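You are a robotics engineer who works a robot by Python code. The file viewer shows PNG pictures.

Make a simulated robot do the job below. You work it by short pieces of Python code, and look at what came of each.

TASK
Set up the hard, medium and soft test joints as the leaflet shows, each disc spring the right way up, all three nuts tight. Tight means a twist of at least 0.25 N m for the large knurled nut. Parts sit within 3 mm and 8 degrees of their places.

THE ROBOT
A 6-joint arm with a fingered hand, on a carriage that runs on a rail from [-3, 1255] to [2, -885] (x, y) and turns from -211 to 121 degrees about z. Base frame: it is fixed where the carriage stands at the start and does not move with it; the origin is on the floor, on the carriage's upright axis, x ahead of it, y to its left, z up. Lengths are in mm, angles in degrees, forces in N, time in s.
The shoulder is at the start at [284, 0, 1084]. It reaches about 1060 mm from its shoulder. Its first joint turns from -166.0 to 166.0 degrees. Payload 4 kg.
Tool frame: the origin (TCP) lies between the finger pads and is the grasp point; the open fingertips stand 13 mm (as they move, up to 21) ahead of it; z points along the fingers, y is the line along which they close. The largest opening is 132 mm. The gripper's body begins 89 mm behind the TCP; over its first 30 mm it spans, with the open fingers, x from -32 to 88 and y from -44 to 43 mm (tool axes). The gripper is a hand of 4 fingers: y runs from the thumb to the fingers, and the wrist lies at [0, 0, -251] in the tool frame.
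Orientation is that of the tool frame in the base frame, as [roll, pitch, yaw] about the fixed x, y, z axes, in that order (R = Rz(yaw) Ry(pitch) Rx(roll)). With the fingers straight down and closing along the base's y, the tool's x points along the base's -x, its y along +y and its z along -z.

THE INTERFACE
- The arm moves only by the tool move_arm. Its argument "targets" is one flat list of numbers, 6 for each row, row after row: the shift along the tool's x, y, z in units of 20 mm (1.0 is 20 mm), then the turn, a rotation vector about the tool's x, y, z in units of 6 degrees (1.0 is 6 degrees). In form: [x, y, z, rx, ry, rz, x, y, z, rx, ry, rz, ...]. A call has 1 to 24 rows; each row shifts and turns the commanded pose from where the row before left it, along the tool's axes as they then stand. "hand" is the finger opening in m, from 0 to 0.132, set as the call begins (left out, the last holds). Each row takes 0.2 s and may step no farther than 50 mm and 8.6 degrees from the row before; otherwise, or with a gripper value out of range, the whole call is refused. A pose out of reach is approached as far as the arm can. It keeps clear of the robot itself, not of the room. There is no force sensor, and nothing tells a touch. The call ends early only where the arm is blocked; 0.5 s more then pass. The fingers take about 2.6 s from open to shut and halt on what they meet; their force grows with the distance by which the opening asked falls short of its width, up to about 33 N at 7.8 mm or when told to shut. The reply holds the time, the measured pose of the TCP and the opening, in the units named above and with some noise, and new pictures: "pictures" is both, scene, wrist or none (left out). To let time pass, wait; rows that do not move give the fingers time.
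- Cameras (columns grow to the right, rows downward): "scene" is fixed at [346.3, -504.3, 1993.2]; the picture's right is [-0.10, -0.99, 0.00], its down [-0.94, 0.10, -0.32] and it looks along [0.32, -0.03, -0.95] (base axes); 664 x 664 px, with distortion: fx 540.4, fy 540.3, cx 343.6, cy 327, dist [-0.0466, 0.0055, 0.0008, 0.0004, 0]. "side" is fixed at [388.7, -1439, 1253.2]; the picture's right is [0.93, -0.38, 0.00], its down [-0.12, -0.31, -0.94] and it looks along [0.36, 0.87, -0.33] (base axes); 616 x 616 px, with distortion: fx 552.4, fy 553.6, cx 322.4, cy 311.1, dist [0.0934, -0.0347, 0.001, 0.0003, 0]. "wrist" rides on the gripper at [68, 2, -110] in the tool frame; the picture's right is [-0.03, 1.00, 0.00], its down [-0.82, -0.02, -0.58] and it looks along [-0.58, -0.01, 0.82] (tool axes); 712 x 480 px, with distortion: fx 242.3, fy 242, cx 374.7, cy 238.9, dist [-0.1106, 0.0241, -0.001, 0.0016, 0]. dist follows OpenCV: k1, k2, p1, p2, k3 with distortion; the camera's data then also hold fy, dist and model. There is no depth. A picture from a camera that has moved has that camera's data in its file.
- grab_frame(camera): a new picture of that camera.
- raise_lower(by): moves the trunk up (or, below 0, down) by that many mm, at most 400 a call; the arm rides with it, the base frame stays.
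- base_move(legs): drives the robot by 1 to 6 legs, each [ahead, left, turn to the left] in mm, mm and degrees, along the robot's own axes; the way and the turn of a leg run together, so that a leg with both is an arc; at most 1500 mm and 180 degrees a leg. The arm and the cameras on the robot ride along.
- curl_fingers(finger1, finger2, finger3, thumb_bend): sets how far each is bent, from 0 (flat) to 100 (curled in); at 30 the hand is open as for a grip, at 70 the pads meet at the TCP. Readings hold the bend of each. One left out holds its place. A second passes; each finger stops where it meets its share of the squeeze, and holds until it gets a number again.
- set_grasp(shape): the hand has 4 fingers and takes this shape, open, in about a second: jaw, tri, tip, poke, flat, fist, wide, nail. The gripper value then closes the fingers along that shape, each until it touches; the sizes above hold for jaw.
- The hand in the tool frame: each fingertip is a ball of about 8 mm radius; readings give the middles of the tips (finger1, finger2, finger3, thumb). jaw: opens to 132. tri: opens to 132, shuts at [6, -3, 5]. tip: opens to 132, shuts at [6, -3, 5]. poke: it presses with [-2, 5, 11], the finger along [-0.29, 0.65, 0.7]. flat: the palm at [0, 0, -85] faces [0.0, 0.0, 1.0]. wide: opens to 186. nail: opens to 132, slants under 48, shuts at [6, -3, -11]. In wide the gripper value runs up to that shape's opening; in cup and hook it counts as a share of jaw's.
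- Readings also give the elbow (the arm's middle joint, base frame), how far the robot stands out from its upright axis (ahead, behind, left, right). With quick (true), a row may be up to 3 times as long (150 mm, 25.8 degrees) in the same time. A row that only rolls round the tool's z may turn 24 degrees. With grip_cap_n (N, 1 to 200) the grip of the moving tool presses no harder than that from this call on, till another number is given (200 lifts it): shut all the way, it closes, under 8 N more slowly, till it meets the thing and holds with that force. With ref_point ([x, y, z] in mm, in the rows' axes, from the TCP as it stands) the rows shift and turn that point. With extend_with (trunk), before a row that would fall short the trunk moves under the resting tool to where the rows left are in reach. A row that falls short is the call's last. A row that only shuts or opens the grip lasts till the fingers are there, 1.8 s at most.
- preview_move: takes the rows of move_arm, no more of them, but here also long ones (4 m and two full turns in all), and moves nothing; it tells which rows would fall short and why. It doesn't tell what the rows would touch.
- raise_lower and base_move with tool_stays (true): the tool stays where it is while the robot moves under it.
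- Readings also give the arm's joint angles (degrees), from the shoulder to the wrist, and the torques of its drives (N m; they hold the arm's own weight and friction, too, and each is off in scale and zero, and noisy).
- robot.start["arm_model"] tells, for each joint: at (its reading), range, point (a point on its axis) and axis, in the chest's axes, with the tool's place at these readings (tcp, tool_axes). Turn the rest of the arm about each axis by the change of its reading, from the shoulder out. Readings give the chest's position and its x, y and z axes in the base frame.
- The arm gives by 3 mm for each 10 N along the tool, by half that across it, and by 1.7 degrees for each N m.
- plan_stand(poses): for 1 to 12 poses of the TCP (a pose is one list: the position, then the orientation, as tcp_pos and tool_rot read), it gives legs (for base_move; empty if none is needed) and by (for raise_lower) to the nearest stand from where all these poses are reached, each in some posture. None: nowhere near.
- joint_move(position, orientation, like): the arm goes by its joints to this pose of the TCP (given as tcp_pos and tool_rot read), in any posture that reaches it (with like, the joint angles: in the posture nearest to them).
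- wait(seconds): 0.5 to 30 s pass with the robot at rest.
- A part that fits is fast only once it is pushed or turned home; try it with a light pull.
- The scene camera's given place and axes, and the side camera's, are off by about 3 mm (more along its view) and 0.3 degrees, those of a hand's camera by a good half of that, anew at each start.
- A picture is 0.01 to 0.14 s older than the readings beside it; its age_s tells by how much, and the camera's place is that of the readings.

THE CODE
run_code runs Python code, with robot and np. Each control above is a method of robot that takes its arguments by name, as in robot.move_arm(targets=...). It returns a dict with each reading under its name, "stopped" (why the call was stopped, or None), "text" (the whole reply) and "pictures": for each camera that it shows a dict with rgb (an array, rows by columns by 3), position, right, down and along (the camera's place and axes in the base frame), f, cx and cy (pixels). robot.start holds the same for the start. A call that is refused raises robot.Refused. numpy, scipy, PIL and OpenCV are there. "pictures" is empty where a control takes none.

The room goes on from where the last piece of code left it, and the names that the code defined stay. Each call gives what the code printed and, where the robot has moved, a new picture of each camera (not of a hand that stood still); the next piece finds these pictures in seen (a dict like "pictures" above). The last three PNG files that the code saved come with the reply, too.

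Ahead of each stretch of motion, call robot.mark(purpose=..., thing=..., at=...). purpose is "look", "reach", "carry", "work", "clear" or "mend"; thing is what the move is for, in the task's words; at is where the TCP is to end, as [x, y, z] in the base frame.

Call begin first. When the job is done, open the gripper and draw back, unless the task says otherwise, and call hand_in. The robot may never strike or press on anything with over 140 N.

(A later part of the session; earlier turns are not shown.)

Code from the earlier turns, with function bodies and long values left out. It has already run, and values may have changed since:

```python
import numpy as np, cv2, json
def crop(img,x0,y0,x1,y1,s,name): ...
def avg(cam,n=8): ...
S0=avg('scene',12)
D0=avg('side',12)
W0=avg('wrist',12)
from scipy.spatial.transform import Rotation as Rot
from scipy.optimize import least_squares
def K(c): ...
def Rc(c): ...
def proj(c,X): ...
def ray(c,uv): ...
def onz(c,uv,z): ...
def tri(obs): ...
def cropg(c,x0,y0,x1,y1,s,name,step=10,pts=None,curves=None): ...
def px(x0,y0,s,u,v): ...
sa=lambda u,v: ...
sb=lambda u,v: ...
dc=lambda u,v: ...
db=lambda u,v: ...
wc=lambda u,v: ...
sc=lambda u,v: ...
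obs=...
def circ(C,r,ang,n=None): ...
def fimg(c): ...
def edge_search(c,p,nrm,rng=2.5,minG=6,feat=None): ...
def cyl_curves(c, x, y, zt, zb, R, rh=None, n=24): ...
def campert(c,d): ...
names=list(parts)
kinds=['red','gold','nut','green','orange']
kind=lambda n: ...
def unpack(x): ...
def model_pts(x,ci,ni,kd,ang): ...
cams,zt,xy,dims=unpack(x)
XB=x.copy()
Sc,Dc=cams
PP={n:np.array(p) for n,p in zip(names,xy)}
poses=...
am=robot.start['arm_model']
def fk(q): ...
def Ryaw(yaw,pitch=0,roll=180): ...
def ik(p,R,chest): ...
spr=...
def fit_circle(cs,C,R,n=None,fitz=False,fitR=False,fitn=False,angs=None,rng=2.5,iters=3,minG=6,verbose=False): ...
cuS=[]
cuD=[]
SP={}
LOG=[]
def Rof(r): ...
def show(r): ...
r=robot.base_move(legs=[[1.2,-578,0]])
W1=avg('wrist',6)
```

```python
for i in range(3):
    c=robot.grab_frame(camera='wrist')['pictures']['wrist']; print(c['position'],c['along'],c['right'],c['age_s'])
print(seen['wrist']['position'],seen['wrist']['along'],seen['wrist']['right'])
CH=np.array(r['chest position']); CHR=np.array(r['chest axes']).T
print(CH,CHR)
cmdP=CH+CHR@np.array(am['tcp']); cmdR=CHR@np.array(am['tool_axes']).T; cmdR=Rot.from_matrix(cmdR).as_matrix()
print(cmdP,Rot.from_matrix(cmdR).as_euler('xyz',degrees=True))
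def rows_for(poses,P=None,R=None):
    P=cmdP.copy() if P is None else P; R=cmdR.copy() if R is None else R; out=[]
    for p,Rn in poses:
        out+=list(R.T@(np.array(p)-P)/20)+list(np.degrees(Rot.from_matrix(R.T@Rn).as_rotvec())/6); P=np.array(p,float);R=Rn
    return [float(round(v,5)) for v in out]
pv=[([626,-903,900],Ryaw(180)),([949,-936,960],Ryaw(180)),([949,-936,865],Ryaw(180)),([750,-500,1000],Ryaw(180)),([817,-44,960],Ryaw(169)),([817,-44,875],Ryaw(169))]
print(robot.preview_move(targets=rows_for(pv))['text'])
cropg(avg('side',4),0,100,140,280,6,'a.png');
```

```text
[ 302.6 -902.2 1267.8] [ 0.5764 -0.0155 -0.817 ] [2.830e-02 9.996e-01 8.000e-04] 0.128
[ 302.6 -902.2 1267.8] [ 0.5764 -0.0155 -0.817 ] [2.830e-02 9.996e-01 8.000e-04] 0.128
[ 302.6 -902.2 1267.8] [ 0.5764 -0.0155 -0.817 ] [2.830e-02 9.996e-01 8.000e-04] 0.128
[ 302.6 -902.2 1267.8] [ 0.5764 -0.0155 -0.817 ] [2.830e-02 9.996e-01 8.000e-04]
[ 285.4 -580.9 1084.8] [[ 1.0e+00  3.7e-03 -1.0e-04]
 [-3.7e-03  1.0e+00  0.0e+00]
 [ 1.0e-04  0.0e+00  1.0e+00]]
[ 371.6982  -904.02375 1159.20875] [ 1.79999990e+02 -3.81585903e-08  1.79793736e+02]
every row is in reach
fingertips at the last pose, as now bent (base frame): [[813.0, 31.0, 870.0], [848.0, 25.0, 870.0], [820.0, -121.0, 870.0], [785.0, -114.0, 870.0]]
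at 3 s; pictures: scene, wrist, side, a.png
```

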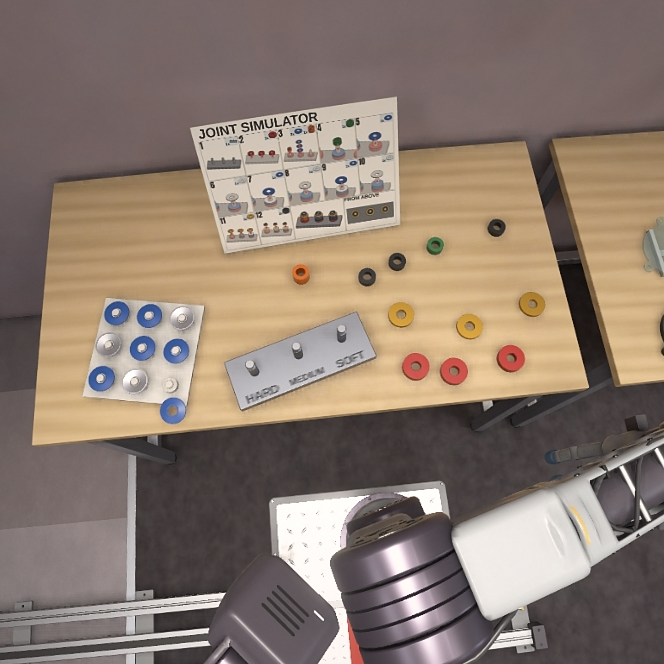

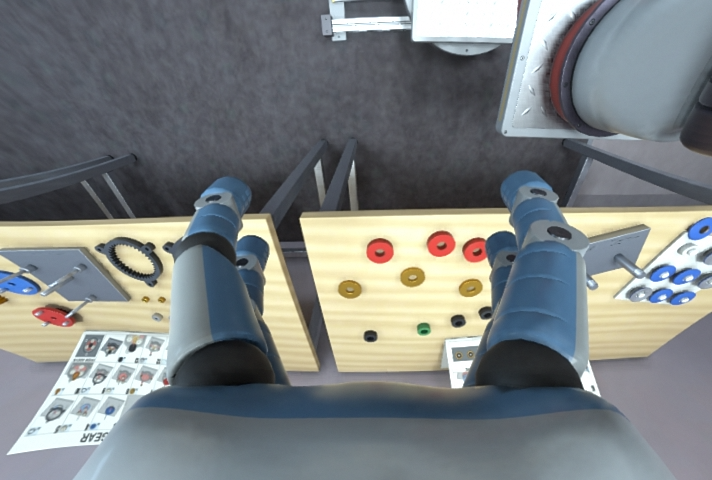

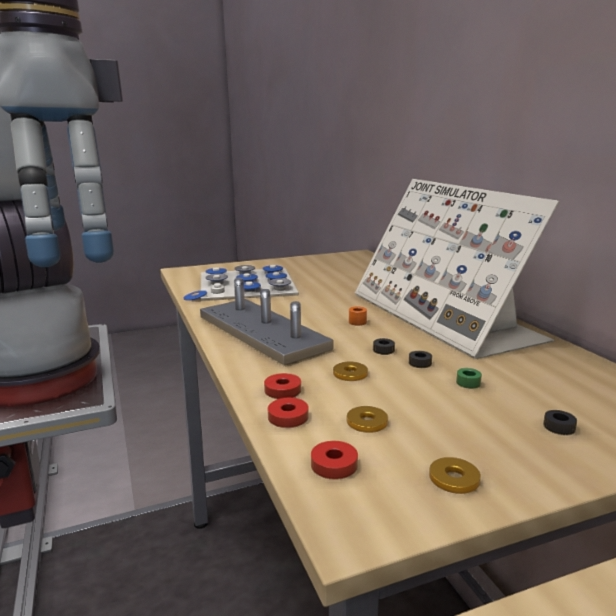

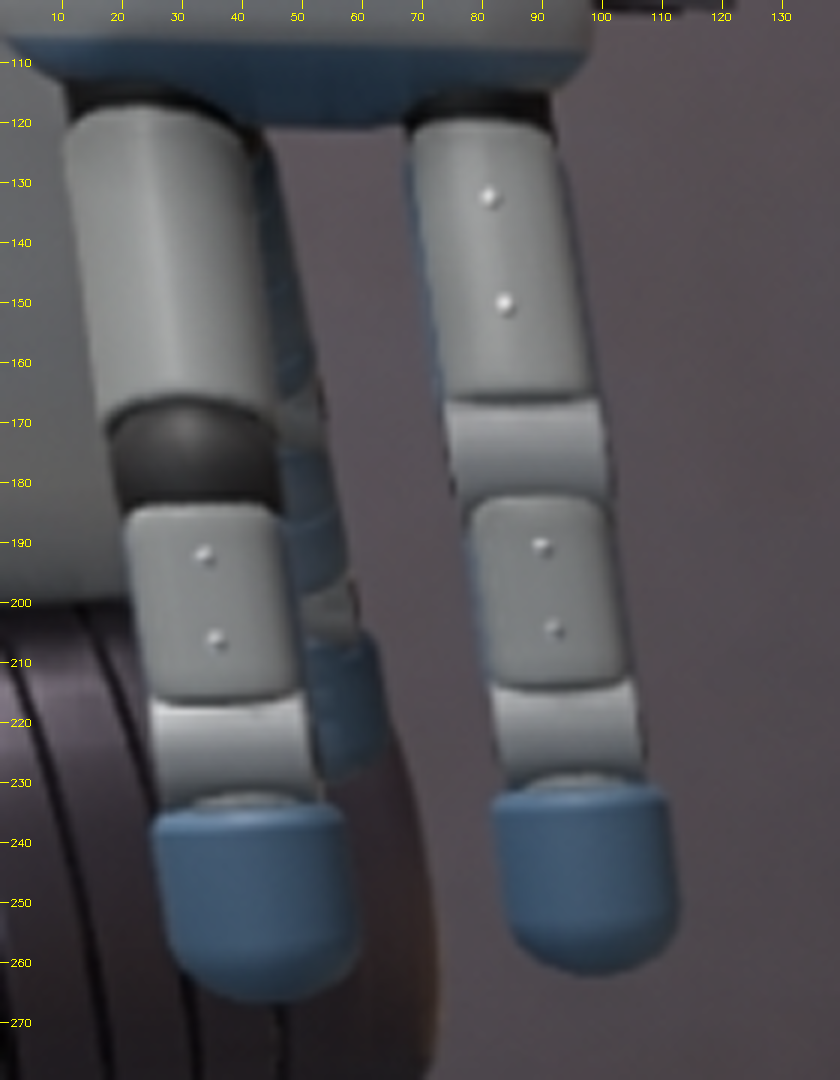

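```python
from scipy.spatial.transform import Slerp
def rounded(pts,rad):
    pts=[np.array(p,float) for p in pts]; out=[pts[0]]
    for i in range(1,len(pts)-1):
        a,b,c=pts[i-1],pts[i],pts[i+1]; ra=rad[i-1] if hasattr(rad,'__len__') else rad
        la,lc=np.linalg.norm(a-b),np.linalg.norm(c-b)
        if la<1e-6 or lc<1e-6: continue
        r1=min(ra,la*(1 if i==1 else .5)); r2=min(ra,lc*(1 if i==len(pts)-2 else .5))
        p0=b+(a-b)/la*r1;p2=b+(c-b)/lc*r2
        for t in np.linspace(0,1,25): out.append((1-t)**2*p0+2*t*(1-t)*b+t*t*p2)
    out.append(pts[-1]); out=np.array(out)
    s=np.r_[0,np.cumsum(np.linalg.norm(np.diff(out,axis=0),axis=1))]
    ss=np.linspace(0,s[-1],max(int(s[-1]*2),20))
    return ss,np.stack([np.interp(ss,s,out[:,k]) for k in range(3)],1)
def plan(vias,R=None,rad=40,vmax=235,acc=350,slow0=None,slow1=None,rspan=(0,1),P0=None,R0=None):
    P0=cmdP if P0 is None else P0; R0=cmdR if R0 is None else R0; R=R0 if R is None else R
    ss,X=rounded([P0]+list(vias),rad); L=ss[-1]
    v=np.full(len(ss),float(vmax))
    if slow0: v[ss<slow0[0]]=slow0[1]
    if slow1: v[ss>L-slow1[0]]=slow1[1]
    ang=np.degrees(np.linalg.norm(Rot.from_matrix(R0.T@R).as_rotvec()))
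    fr=np.clip((ss/L-rspan[0])/(rspan[1]-rspan[0]),0,1); fr=fr*fr*(3-2*fr)
    dth=np.abs(np.gradient(fr,ss))*ang; v=np.minimum(v,40/np.maximum(dth,1e-9))
    v[0]=v[-1]=8; ds=ss[1]-ss[0]
    for i in range(1,len(v)): v[i]=min(v[i],np.sqrt(v[i-1]**2+2*acc*ds))
    for i in range(len(v)-2,-1,-1): v[i]=min(v[i],np.sqrt(v[i+1]**2+2*acc*ds))
    t=np.r_[0,np.cumsum(ds/((v[1:]+v[:-1])/2))]; n=max(1,int(np.ceil(t[-1]/.2)))
    sq=np.interp(np.linspace(0,t[-1],n+1)[1:],t,ss)
    sl=Slerp([0,1],Rot.from_matrix([R0,R]))
    return [(np.array([np.interp(s,ss,X[:,k]) for k in range(3)]),sl(np.interp(s,ss,fr)).as_matrix()) for s in sq]
last=r
def run(poses,hand=None,cap=None,verbose=True,**kw):
    global cmdP,cmdR,last
    nchunk=int(np.ceil(len(poses)/24)); 
    for ch in np.array_split(np.arange(len(poses)),nchunk):
        ps=[poses[i] for i in ch]; a=dict(targets=rows_for(ps),**kw)
        if hand is not None: a['hand']=hand/1000
        if cap is not None: a['grip_cap_n']=cap
        r=robot.move_arm(**a); last=r
        cmdP,cmdR=np.array(ps[-1][0],float),ps[-1][1]
        LOG.append(dict(P=cmdP.copy(),R=cmdR.copy(),r={k:v for k,v in r.items() if k!='pictures'}))
        e=np.array(r['tcp_pos'])-cmdP; er=np.degrees(Rot.from_matrix(Rof(r)@cmdR.T).as_rotvec())
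        if verbose: print('t',r['time'],'n',len(ps),'cmd',cmdP.round(1),'err',e.round(1),er.round(2),'w',r['gripper_width'],'tau',r['joint torques'],r['stopped'] or '')
        if r['stopped']: print(r['text']); raise RuntimeError('stopped')
    return r
def hold(n=1,**kw): return run([(cmdP.copy(),cmdR.copy())]*n,**kw)
PICS=[]
def wpic(n=4,tag=''):
    c=avg('wrist',n); c['P']=cmdP.copy(); c['R']=cmdR.copy(); c['r']={k:v for k,v in last.items() if k!='pictures'}; c['tag']=tag; PICS.append(c); return c
W0['P']=np.array([371.1,-322.7,1159.1]);W0['R']=Ryaw(180);W0['r']=robot.start;W1['P']=cmdP.copy();W1['R']=cmdR.copy();W1['r']=r
tg=[*PP['red3'],905]
robot.mark(purpose='reach',thing='red washer',at=[*map(float,PP['red3']),870])
ps=plan([[tg[0],tg[1],1010],tg],Ryaw(180),rad=100); print(len(ps))
r=run(ps,hand=66); show(r); print(r['chest position'])
c=wpic(tag='red3 hover'); print(c['position'],cmdR.T@(c['position']-cmdP))
```

```text
12
t 6.3 n 12 cmd [ 625.8 -902.9  905. ] err [-1.2 -0.2 -0.5] [-0.  -0.  -0.2] w 65.5 tau [0.25, -16.9, 0.04, -7.82, 0.0, 0.02, -0.17] 
t 6.3 tcp [624.6, -903.1, 904.5] rot [180.0, 0.0, 179.8] w 65.5 stop None
   tips [[17.6, 41.1, 6.5], [-17.5, 40.6, 6.8], [-17.1, -41.3, 5.8], [18.4, -41.3, 5.9]] 
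   q [43.1, 26.5, 0.0, 119.6, 0.0, 33.8, -133.1] tau [0.25, -16.9, 0.04, -7.82, 0.0, 0.02, -0.17]
[285.4, -581.4, 1084.8]
[ 556.9 -899.1 1014. ] [  68.92303327    3.84933176 -109.        ]
at 6 s; pictures: scene, wrist, side
```

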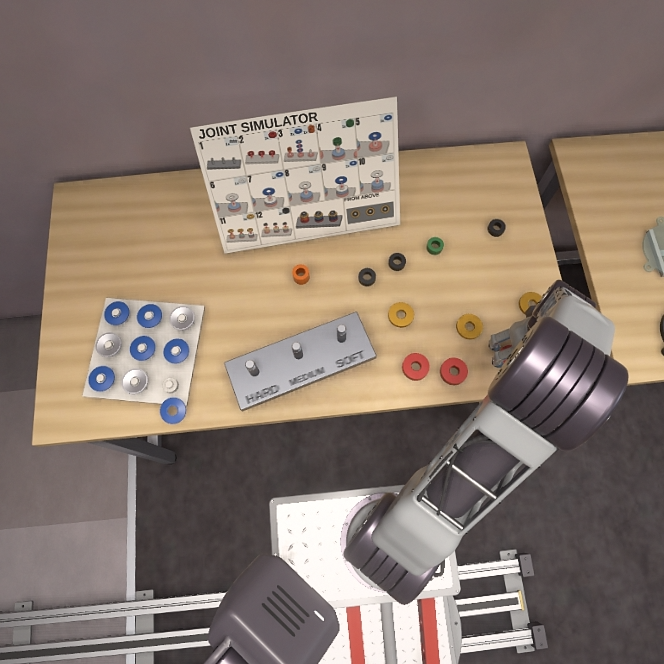

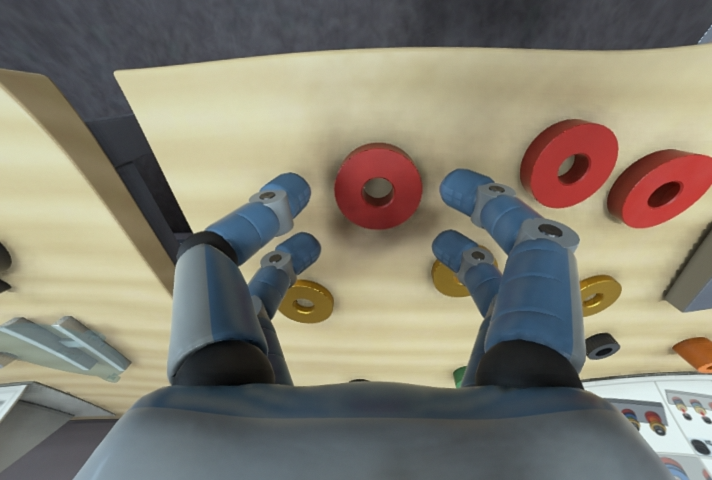

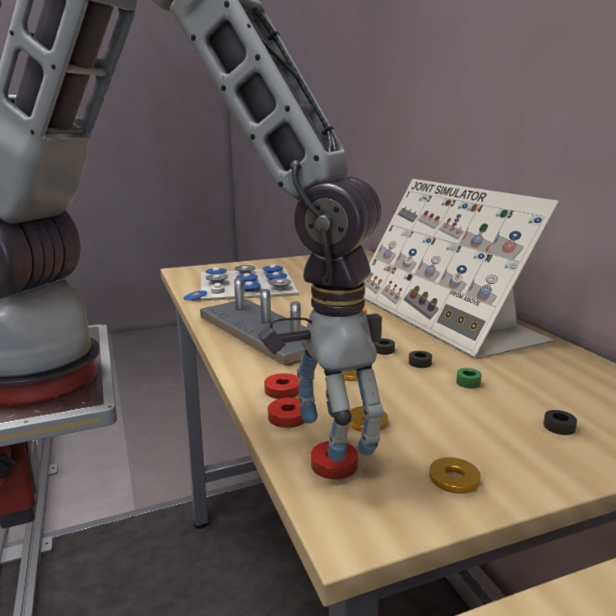

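```python
def campose_in_tool(c): return c['R'].T@(c['position']-c['P']), Rc(c)@c['R']
for w in(W0,W1,c):
    p,M=campose_in_tool(w); print(p.round(2),M.round(4).tolist())
def fit_cyl(c,xy,zt,R,h,fitz=False,fitR=False,rng=4,iters=4,mask=None,bot=True,n=36):
    v=np.array([*xy,zt,R],float); free=[0,1]+([2] if fitz else [])+([3] if fitR else [])
    mp=lambda v,kd,a:proj(c,circ([v[0],v[1],v[2]-(h if kd=='bot' else 0)],v[3],a))
    for it in range(iters):
        O=[]
        for kd,a in cyl_curves(c,v[0],v[1],0,0,v[3],n=n):
            if kd=='bot' and not bot: kd='top'
            p=mp(v,kd,a);t=mp(v,kd,a+.01)-p;t/=np.linalg.norm(t,axis=1)[:,None];nr=np.c_[t[:,1],-t[:,0]]
            o=edge_search(c,p,nr,rng if it<2 else 1.5);ok=~np.isnan(o)
            if mask is not None: ok&=mask(p)
            O.append((kd,a[ok],(p+nr*o[:,None])[ok],nr[ok]))
        def rs(u):
            w=v.copy();w[free]=u
            return np.concatenate([((mp(w,kd,a)-q)*nr).sum(1) for kd,a,q,nr in O])
        s=least_squares(rs,v[free],loss='cauchy',f_scale=.4);v[free]=s.x
    return v,np.median(np.abs(s.fun)),[mp(v,kd,a) for kd,a,q,nr in O if len(a)]
cu=[]
for nm in('red3','red2','red1'):
    v,e,cv=fit_cyl(c,PP[nm],863,29.2,15,fitz=True); print(nm,v.round(2),e,(v[:2]-PP[nm]).round(1)); cu+=cv
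    v,e,cv=fit_cyl(c,PP[nm],863,29.2,15); print(nm,v.round(2),e,(v[:2]-PP[nm]).round(1))
tips=np.array(r['fingertips'])@cmdR.T+cmdP
cropg(c,240,100,712,330,3,'a.png',curves=cu,pts=proj(c,tips),step=20)
D1=avg('side',4);cropg(campert(D1,XB[6:12]),280,340,410,490,7,'b.png',pts=proj(Dc,tips));
```

```text
[  67.2    1.3 -109.2] [[-0.0255, 0.9997, -0.0003], [-0.8157, -0.021, -0.5781], [-0.5779, -0.0145, 0.816]]
[  69.1     1.58 -108.59] [[-0.0247, 0.9997, -0.0009], [-0.8168, -0.0207, -0.5765], [-0.5764, -0.0135, 0.8171]]
[  68.92    3.85 -109.  ] [[-0.0288, 0.9996, -0.0007], [-0.8161, -0.0239, -0.5775], [-0.5773, -0.016, 0.8164]]
red3 [ 624.29 -898.88  865.26   29.2 ] 0.07583552562131243 [-1.5  4.1]
red3 [ 624.82 -898.87  863.     29.2 ] 0.29177581836830957 [-1.   4.1]
red2 [ 608.89 -768.97  866.04   29.2 ] 0.08968459464351373 [-1.4  4.4]
red2 [ 609.84 -767.21  863.     29.2 ] 0.32006178771949234 [-0.4  6.2]
red1 [ 629.73 -695.16  864.79   29.2 ] 0.3773674827682507 [ 0.7 -2.6]
red1 [ 630.71 -693.39  863.     29.2 ] 0.5984337795628504 [ 1.7 -0.8]
at 6 s; pictures: a.png, b.png
```

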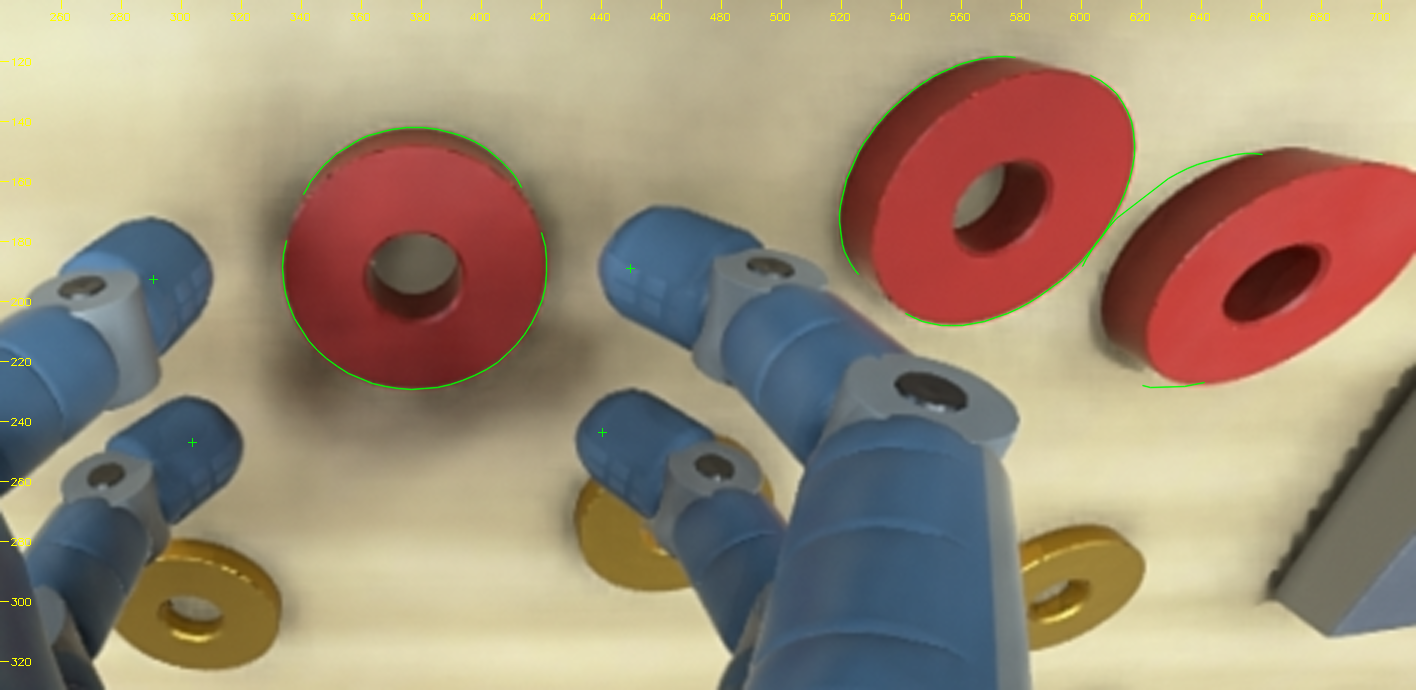

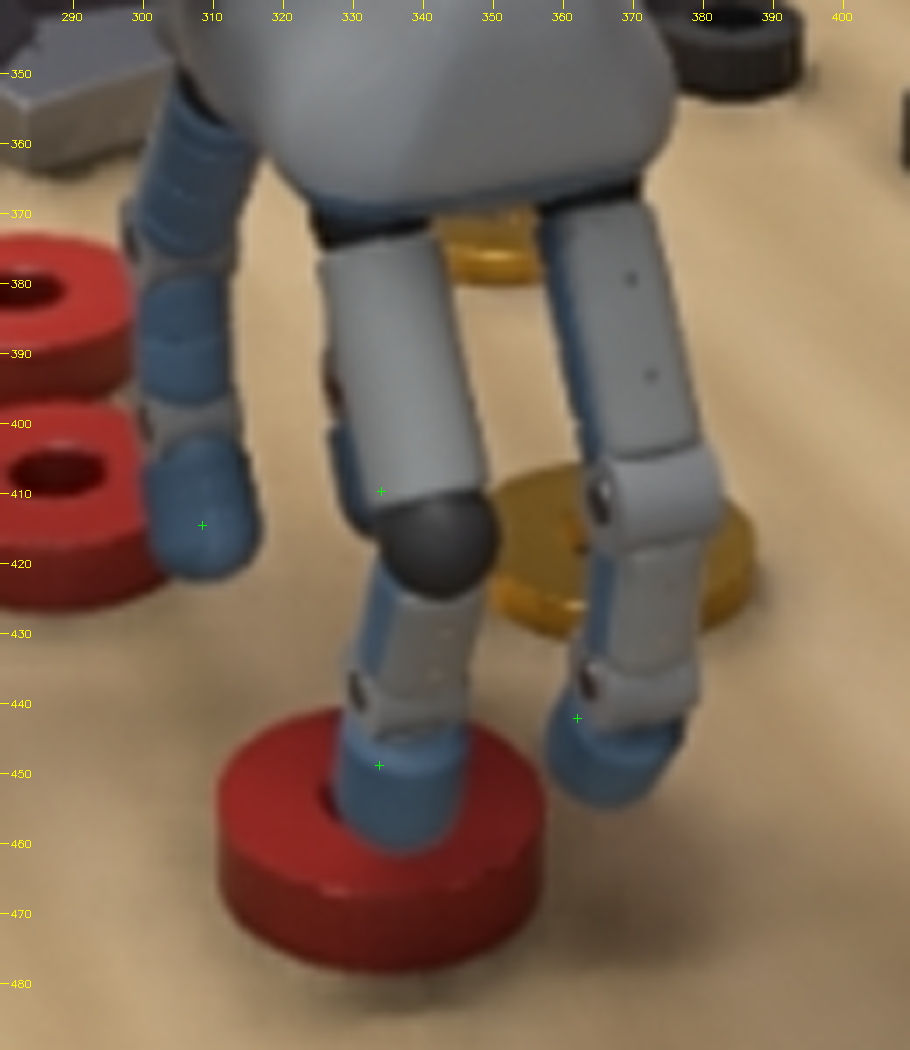

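```python
MP0=np.array([68.2,1.6,-109.5]); MR0=Rot.from_matrix([campose_in_tool(w)[1] for w in(W0,W1,c)]).mean().as_matrix()
MP=MP0.copy();MR=MR0.copy()
def wcam(c,mp=None,mr=None,P=None,R=None):
    mp=MP if mp is None else mp; mr=MR if mr is None else mr; P=c['P'] if P is None else P; R=c['R'] if R is None else R
    e=dict(c); e['position']=P+R@mp; M=mr@R.T; e['right'],e['down'],e['along']=M; return e
cc=wcam(c); fimg(c)
for nm,g in(('red3',[624,-901]),('red2',[609,-771]),('red1',[628,-690])):
    v,e,cv=fit_cyl(cc,g,865,29.2,15,fitz=True); print(nm,v.round(2),round(e,2),(v[:2]-PP[nm]).round(1))
    v,e,cv=fit_cyl(cc,v[:2],v[2],29.2,15,fitz=True,fitR=True); print('  ',v.round(2),round(e,2))
    vv=fit_circle([cc],[v[0],v[1],v[2]],10.8,fitR=True,rng=2)[0]; print('  hole',vv.round(2))
for w in (W0,W1):
    cw=wcam(w)
    for nm in (['orange','nut1'] if w is W0 else ['red3','red2','gold3','gold2','nut3','green','nut2']):
        R_,h=dims[kinds.index(kind(nm))]
        v,e,cv=fit_cyl(cw,PP[nm],848+h,R_,h); print(nm,v.round(2),round(e,2),(v[:2]-PP[nm]).round(1))
```

```text
red3 [ 624.99 -900.98  865.74   29.2 ] 0.07 [-0.8  2. ]
   [ 624.3  -900.98  867.31   28.88] 0.08
  hole [ 623.9  -901.53  867.31   10.43    0.      0.  ]
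red2 [ 609.28 -771.1   866.51   29.2 ] 0.09 [-1.   2.3]
   [ 608.14 -773.91  869.83   28.48] 0.08
  hole [ 607.84 -774.53  869.83   10.16    0.      0.  ]
red1 [ 627.9  -690.66  867.39   29.2 ] 0.16 [-1.1  1.9]
   [ 625.29 -698.5   873.08   27.86] 0.07
  hole [ 624.95 -699.51  873.08    9.82    0.      0.  ]
orange [ 870.74 -465.52  874.84   19.16] 0.1 [ 0.1 -3.6]
nut1 [ 849.73 -615.7   863.33   19.66] 0.12 [-1.6 -3.2]
red3 [ 627.11 -901.16  862.99   29.06] 0.1 [1.3 1.8]
red2 [ 612.12 -770.87  862.99   29.06] 0.05 [1.9 2.5]
gold3 [ 749.28 -978.27  855.85   29.32] 0.1 [1.1 0.8]
gold2 [ 711.65 -824.93  855.85   29.32] 0.1 [1.9 1.8]
nut3 [ 950.37 -935.31  863.33   19.66] 0.07 [1.8 0.4]
green [ 917.71 -779.6   865.98   18.83] 0.12 [3.4 1.1]
nut2 [ 887.19 -684.07  863.33   19.66] 0.07 [4.3 2.4]
at 6 s; pictures: none, as the robot has not moved
```

```python
r=run(plan([[624.8,-901,872]],vmax=80))
c2=wpic(tag='red3 low'); cc2=wcam(c2); print(campose_in_tool(c2)[0])
def fit_cyl_multi(cs,xy,zt,R,h,free=(0,1,2,3,4),rng=3,masks=None,topall=False,iters=4,n=40):
    v=np.array([*xy,zt,R,h],float); free=list(free)
    mp=lambda v,c,kd,a:proj(c,circ([v[0],v[1],v[2]-(v[4] if kd=='bot' else 0)],v[3],a))
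    for it in range(iters):
        O=[]
        for i,c in enumerate(cs):
            cv=cyl_curves(c,v[0],v[1],0,0,v[3],n=n)
            if topall: cv.append(('top',cv[1][1]))
            for kd,a in cv:
                p=mp(v,c,kd,a);t=mp(v,c,kd,a+.01)-p;t/=np.linalg.norm(t,axis=1)[:,None];nr=np.c_[t[:,1],-t[:,0]]
                o=edge_search(c,p,nr,rng if it<2 else 1.5);ok=~np.isnan(o)&(p[:,0]>2)&(p[:,0]<c['rgb'].shape[1]-3)
                if masks is not None and masks[i] is not None: ok&=masks[i](p)
                O.append((i,kd,a[ok],(p+nr*o[:,None])[ok],nr[ok]))
        def rs(u):
            w=v.copy();w[free]=u
            return np.concatenate([((mp(w,cs[i],kd,a)-q)*nr).sum(1) for i,kd,a,q,nr in O])
        s=least_squares(rs,v[free],loss='cauchy',f_scale=.3);v[free]=s.x
    return v,np.median(np.abs(s.fun)),[[mp(v,cs[i],kd,a) for i,kd,a,q,nr in O if len(a) and i==j] for j in range(len(cs))]
cu=[]
for nm,g in(('red3',[624.5,-901]),('red2',[609,-772])):
    v,e,cv=fit_cyl_multi([cc,cc2],g,866.5,29,15); print(nm,v.round(2),round(e,2)); cu+=cv[1]
    print('  single',fit_cyl(cc2,v[:2],v[2],v[3],v[4],fitz=True)[0].round(2),fit_cyl(cc,v[:2],v[2],v[3],v[4],fitz=True)[0].round(2))
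tips=np.array(r['fingertips'])@cmdR.T+cmdP
cropg(c2,240,100,712,330,3,'a.png',curves=cu,pts=proj(cc2,tips),step=20)
D1=avg('side',4);cropg(D1,280,380,410,500,8,'b.png',pts=proj(Dc,tips));
```

```text
t 7.3 n 3 cmd [ 624.8 -901.   872. ] err [ 0.  -1.4 -0.7] [-0.  -0.  -0.2] w 65.5 tau [0.27, -16.97, -0.04, -7.11, -0.06, 0.03, -0.02] 
[  68.8    1.5 -108.7]
red3 [ 624.45 -900.66  867.18   28.82   15.7 ] 0.21
  single [ 624.37 -900.41  867.35   28.82] [ 624.34 -900.98  867.41   28.82]
red2 [ 608.1  -773.75  869.68   28.47   14.98] 0.09
  single [ 608.08 -773.49  869.45   28.47] [ 608.13 -773.96  869.88   28.47]
at 7 s; pictures: scene, wrist, side, a.png, b.png
```

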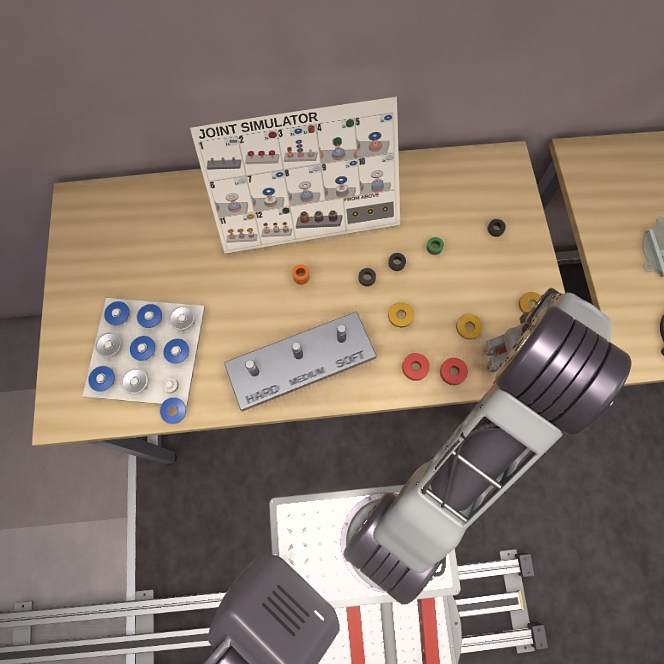

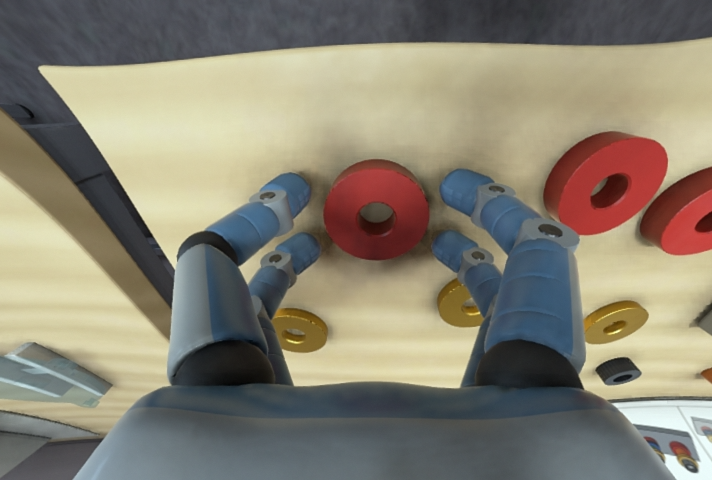

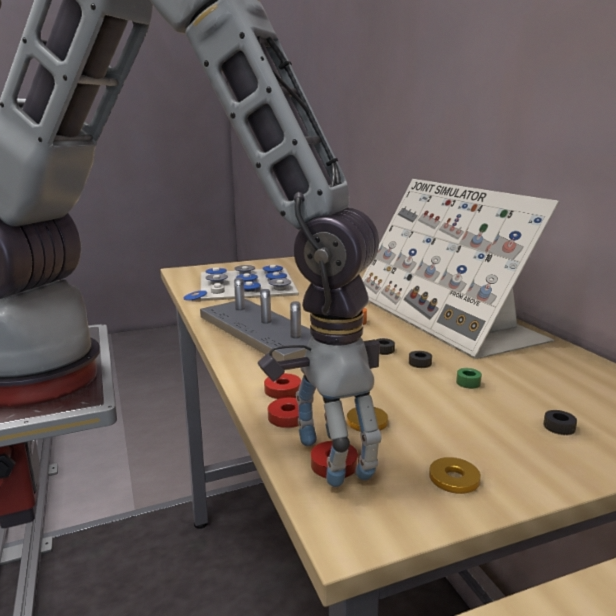

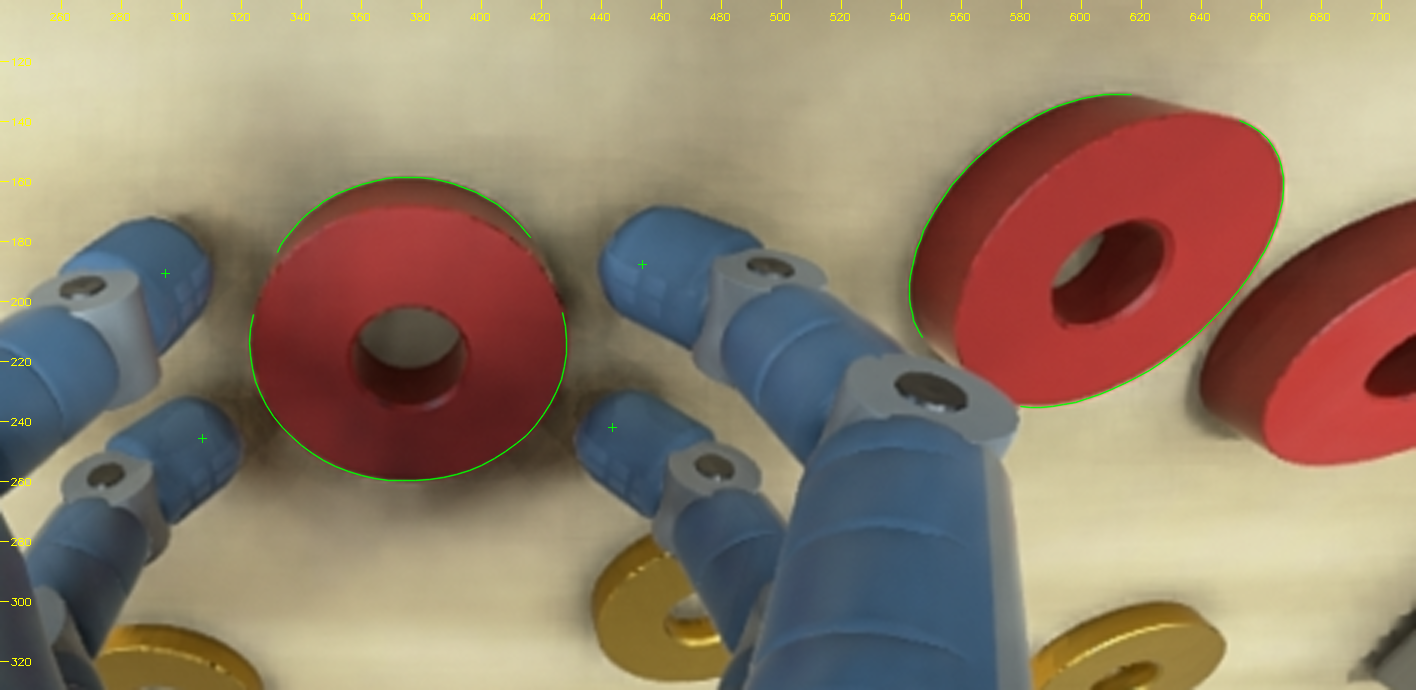

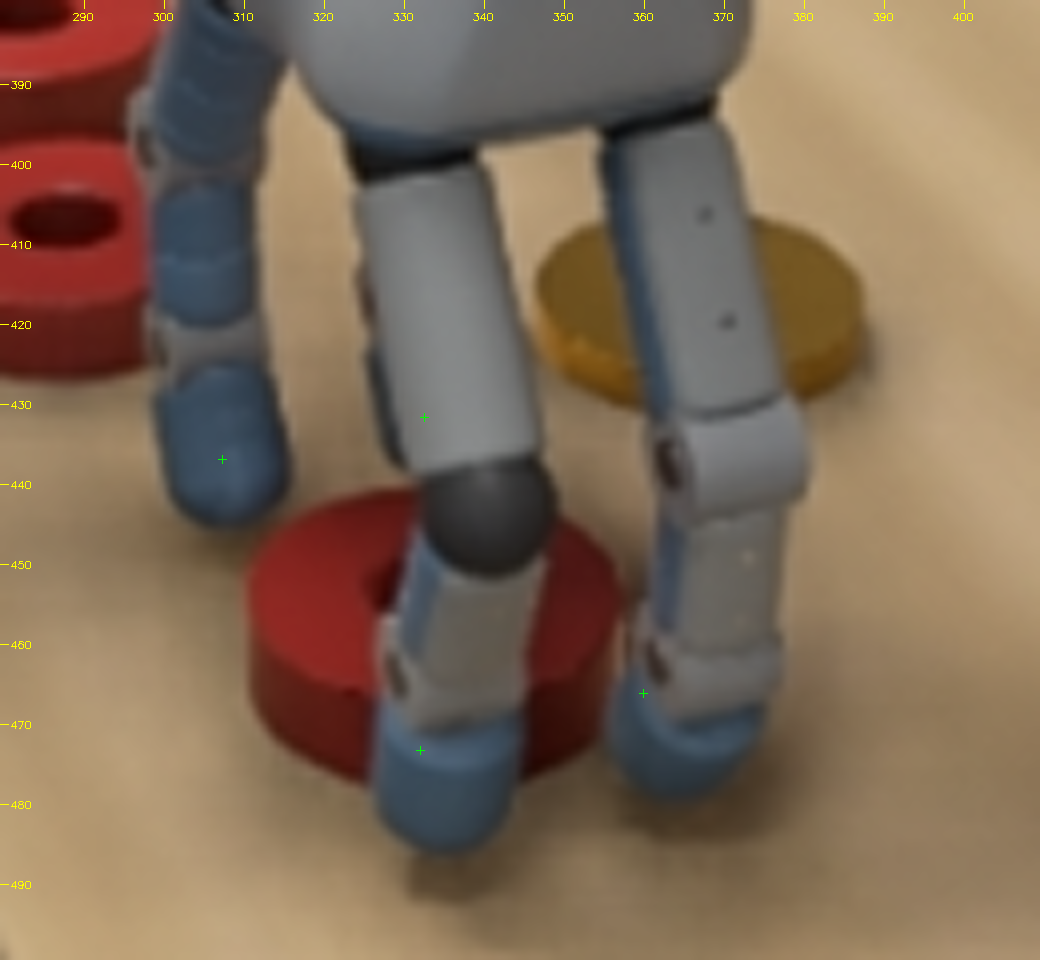

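```python
r=run(plan([[624.5,-900.7,868]],vmax=30))
r=hold(1,hand=0,cap=15); show(r)
c3=wpic(tag='red3 grip'); cc3=wcam(c3)
v,e,cv=fit_cyl(cc3,[624.4,-900.5],867.3,28.8,15,fitz=True);print(v,e, 'in tool',cmdR.T@(v[:3]-cmdP))
tips=np.array(r['fingertips'])@cmdR.T+cmdP
cropg(c3,270,130,490,300,6,'a.png',curves=cv,pts=proj(cc3,tips),step=20)
D1=avg('side',4);cropg(D1,280,380,410,500,8,'b.png',pts=proj(Dc,tips));
```

```text
t 7.8 n 1 cmd [ 624.5 -900.7  868. ] err [ 0.2 -0.5 -1. ] [-0.  -0.  -0.2] w 65.5 tau [0.47, -18.41, 0.01, -7.23, -0.01, 0.06, -0.16] 
t 9.3 n 1 cmd [ 624.5 -900.7  868. ] err [ 0.1 -0.5 -1. ] [-0.  -0.  -0.2] w 39.5 tau [0.04, -18.19, -0.2, -7.37, -0.1, 0.1, -0.03] 
t 9.3 tcp [624.6, -901.2, 867.0] rot [180.0, 0.0, 179.8] w 39.5 stop None
   tips [[17.7, 29.3, 5.6], [-18.3, 29.5, 4.5], [-18.0, -26.7, 4.8], [18.6, -27.9, 6.0]] 
   q [43.1, 30.6, 0.0, 120.7, 0.0, 28.7, -133.1] tau [0.04, -18.19, -0.2, -7.37, -0.1, 0.1, -0.03]
[ 624.05966174 -899.74346873  867.44395836   28.8       ] 0.08868201662312061 in tool [0.44033826 0.95653127 0.55604164]
at 9 s; pictures: scene, wrist, side, a.png, b.png
```

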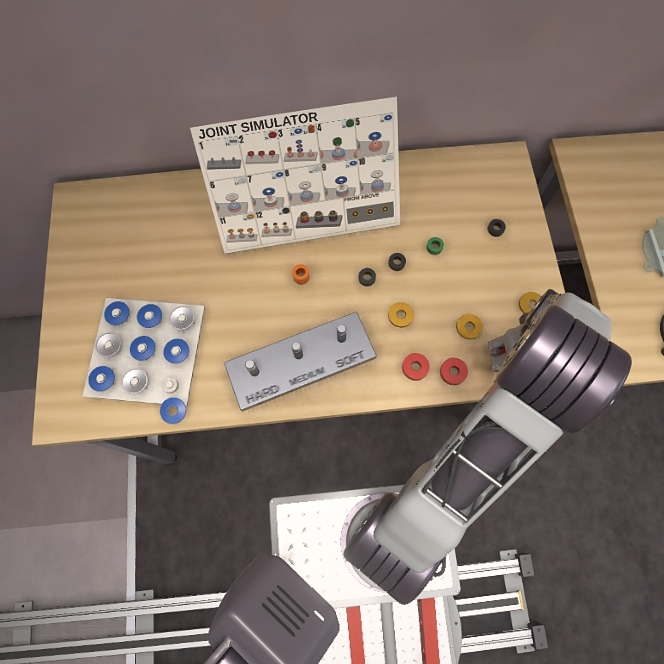

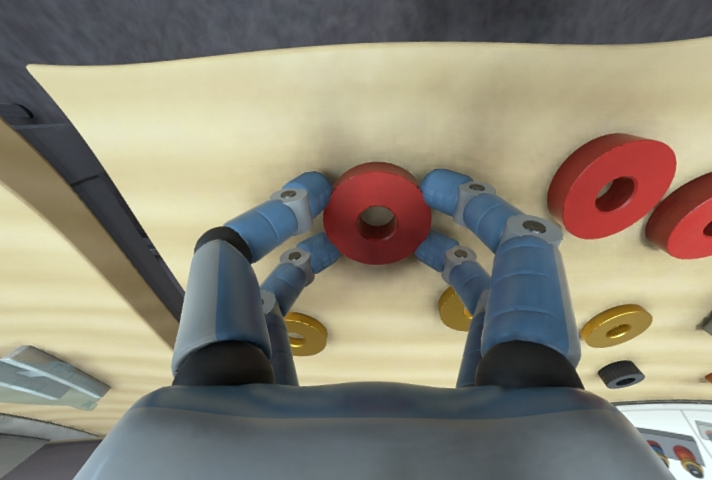

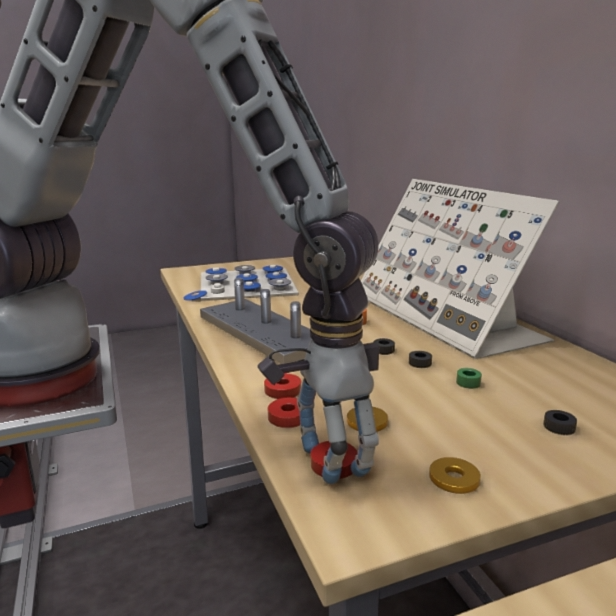

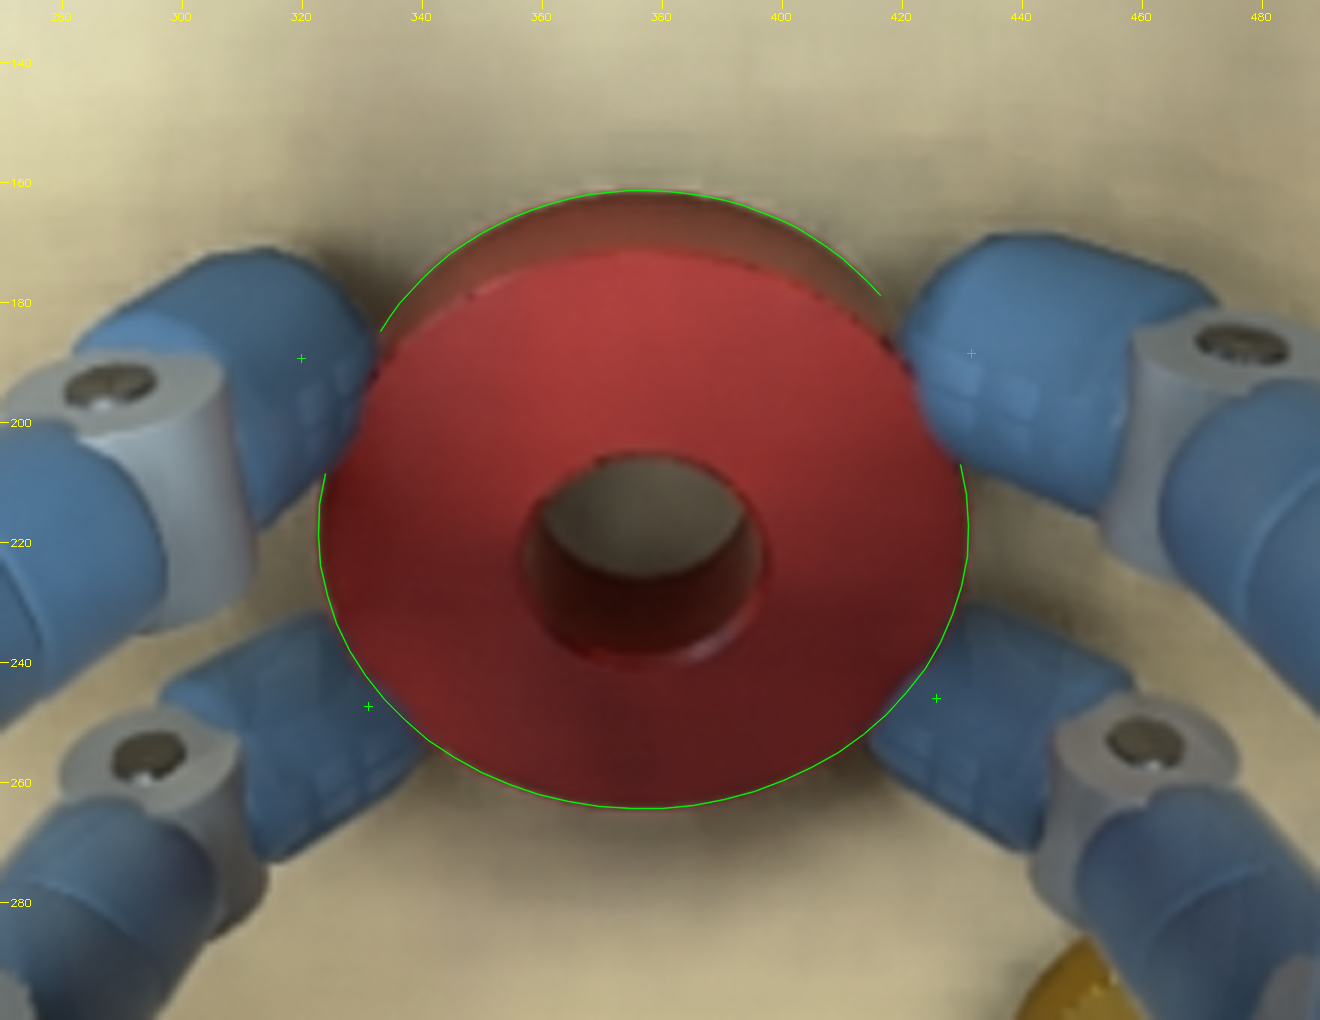

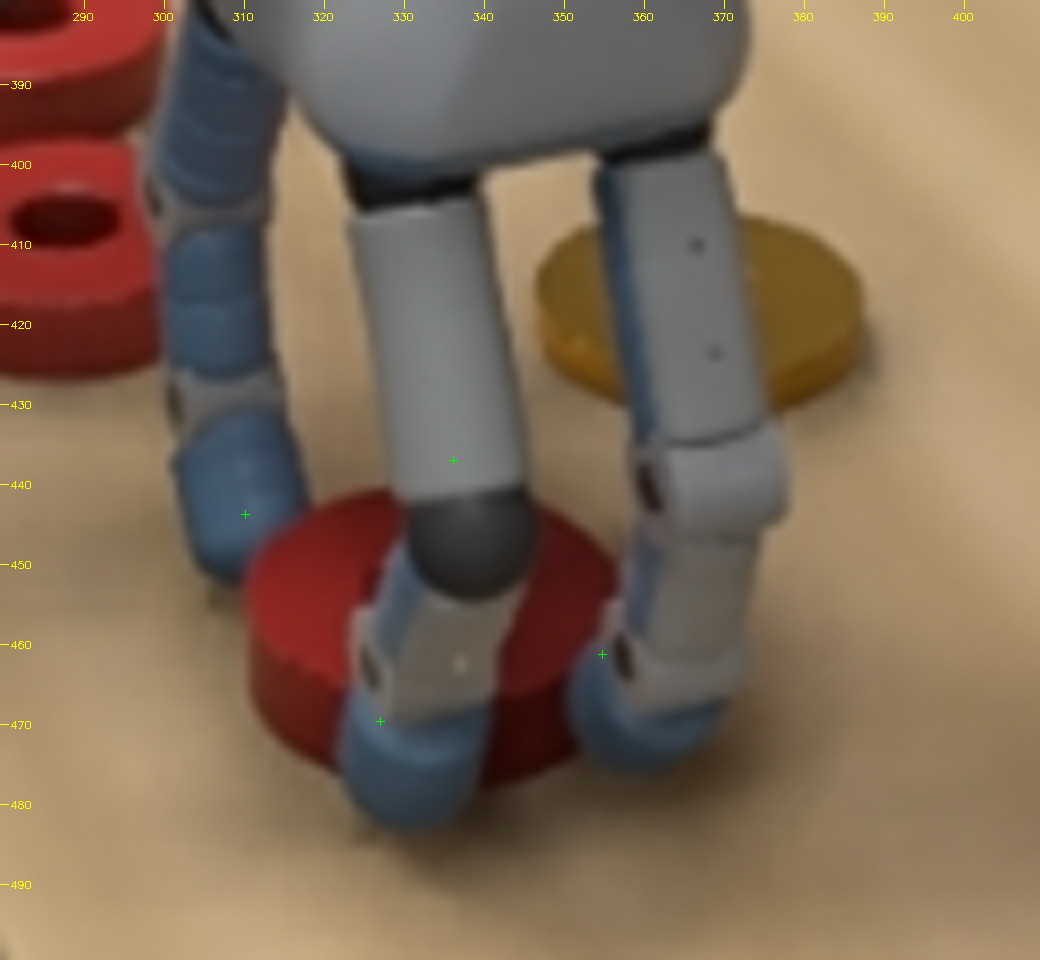

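```python
robot.mark(purpose='carry',thing='red washer',at=[706,-537,888])
r=run(plan([[cmdP[0],cmdP[1],972],[741,-572,972]],rad=80,slow0=(8,60)))
c4=wpic(6,tag='red3 near S'); cc4=wcam(c4)
ST={'H':np.array([649.0,-344.0,938.5]),'M':np.array([677.0,-440.6,938.5]),'S':np.array([705.5,-536.8,938.5])}
a=np.linspace(0,2*np.pi,60);cu=[]
for k,p in ST.items(): cu+=[proj(cc4,circ(p,8,a)),proj(cc4,circ(p-[0,0,66],10,a))]
cropg(c4,300,40,712,280,3,'a.png',curves=cu,step=20);
cropg(c4,380,80,500,200,9,'b.png',step=10);
```

```text
t 12.4 n 13 cmd [ 741. -572.  972.] err [-1.  -1.2  0.7] [-0.1  0.  -0.2] w 40.0 tau [0.8, -16.84, 0.12, -9.98, 0.06, 0.04, -0.13]
at 12 s; pictures: scene, wrist, side, a.png, b.png
```

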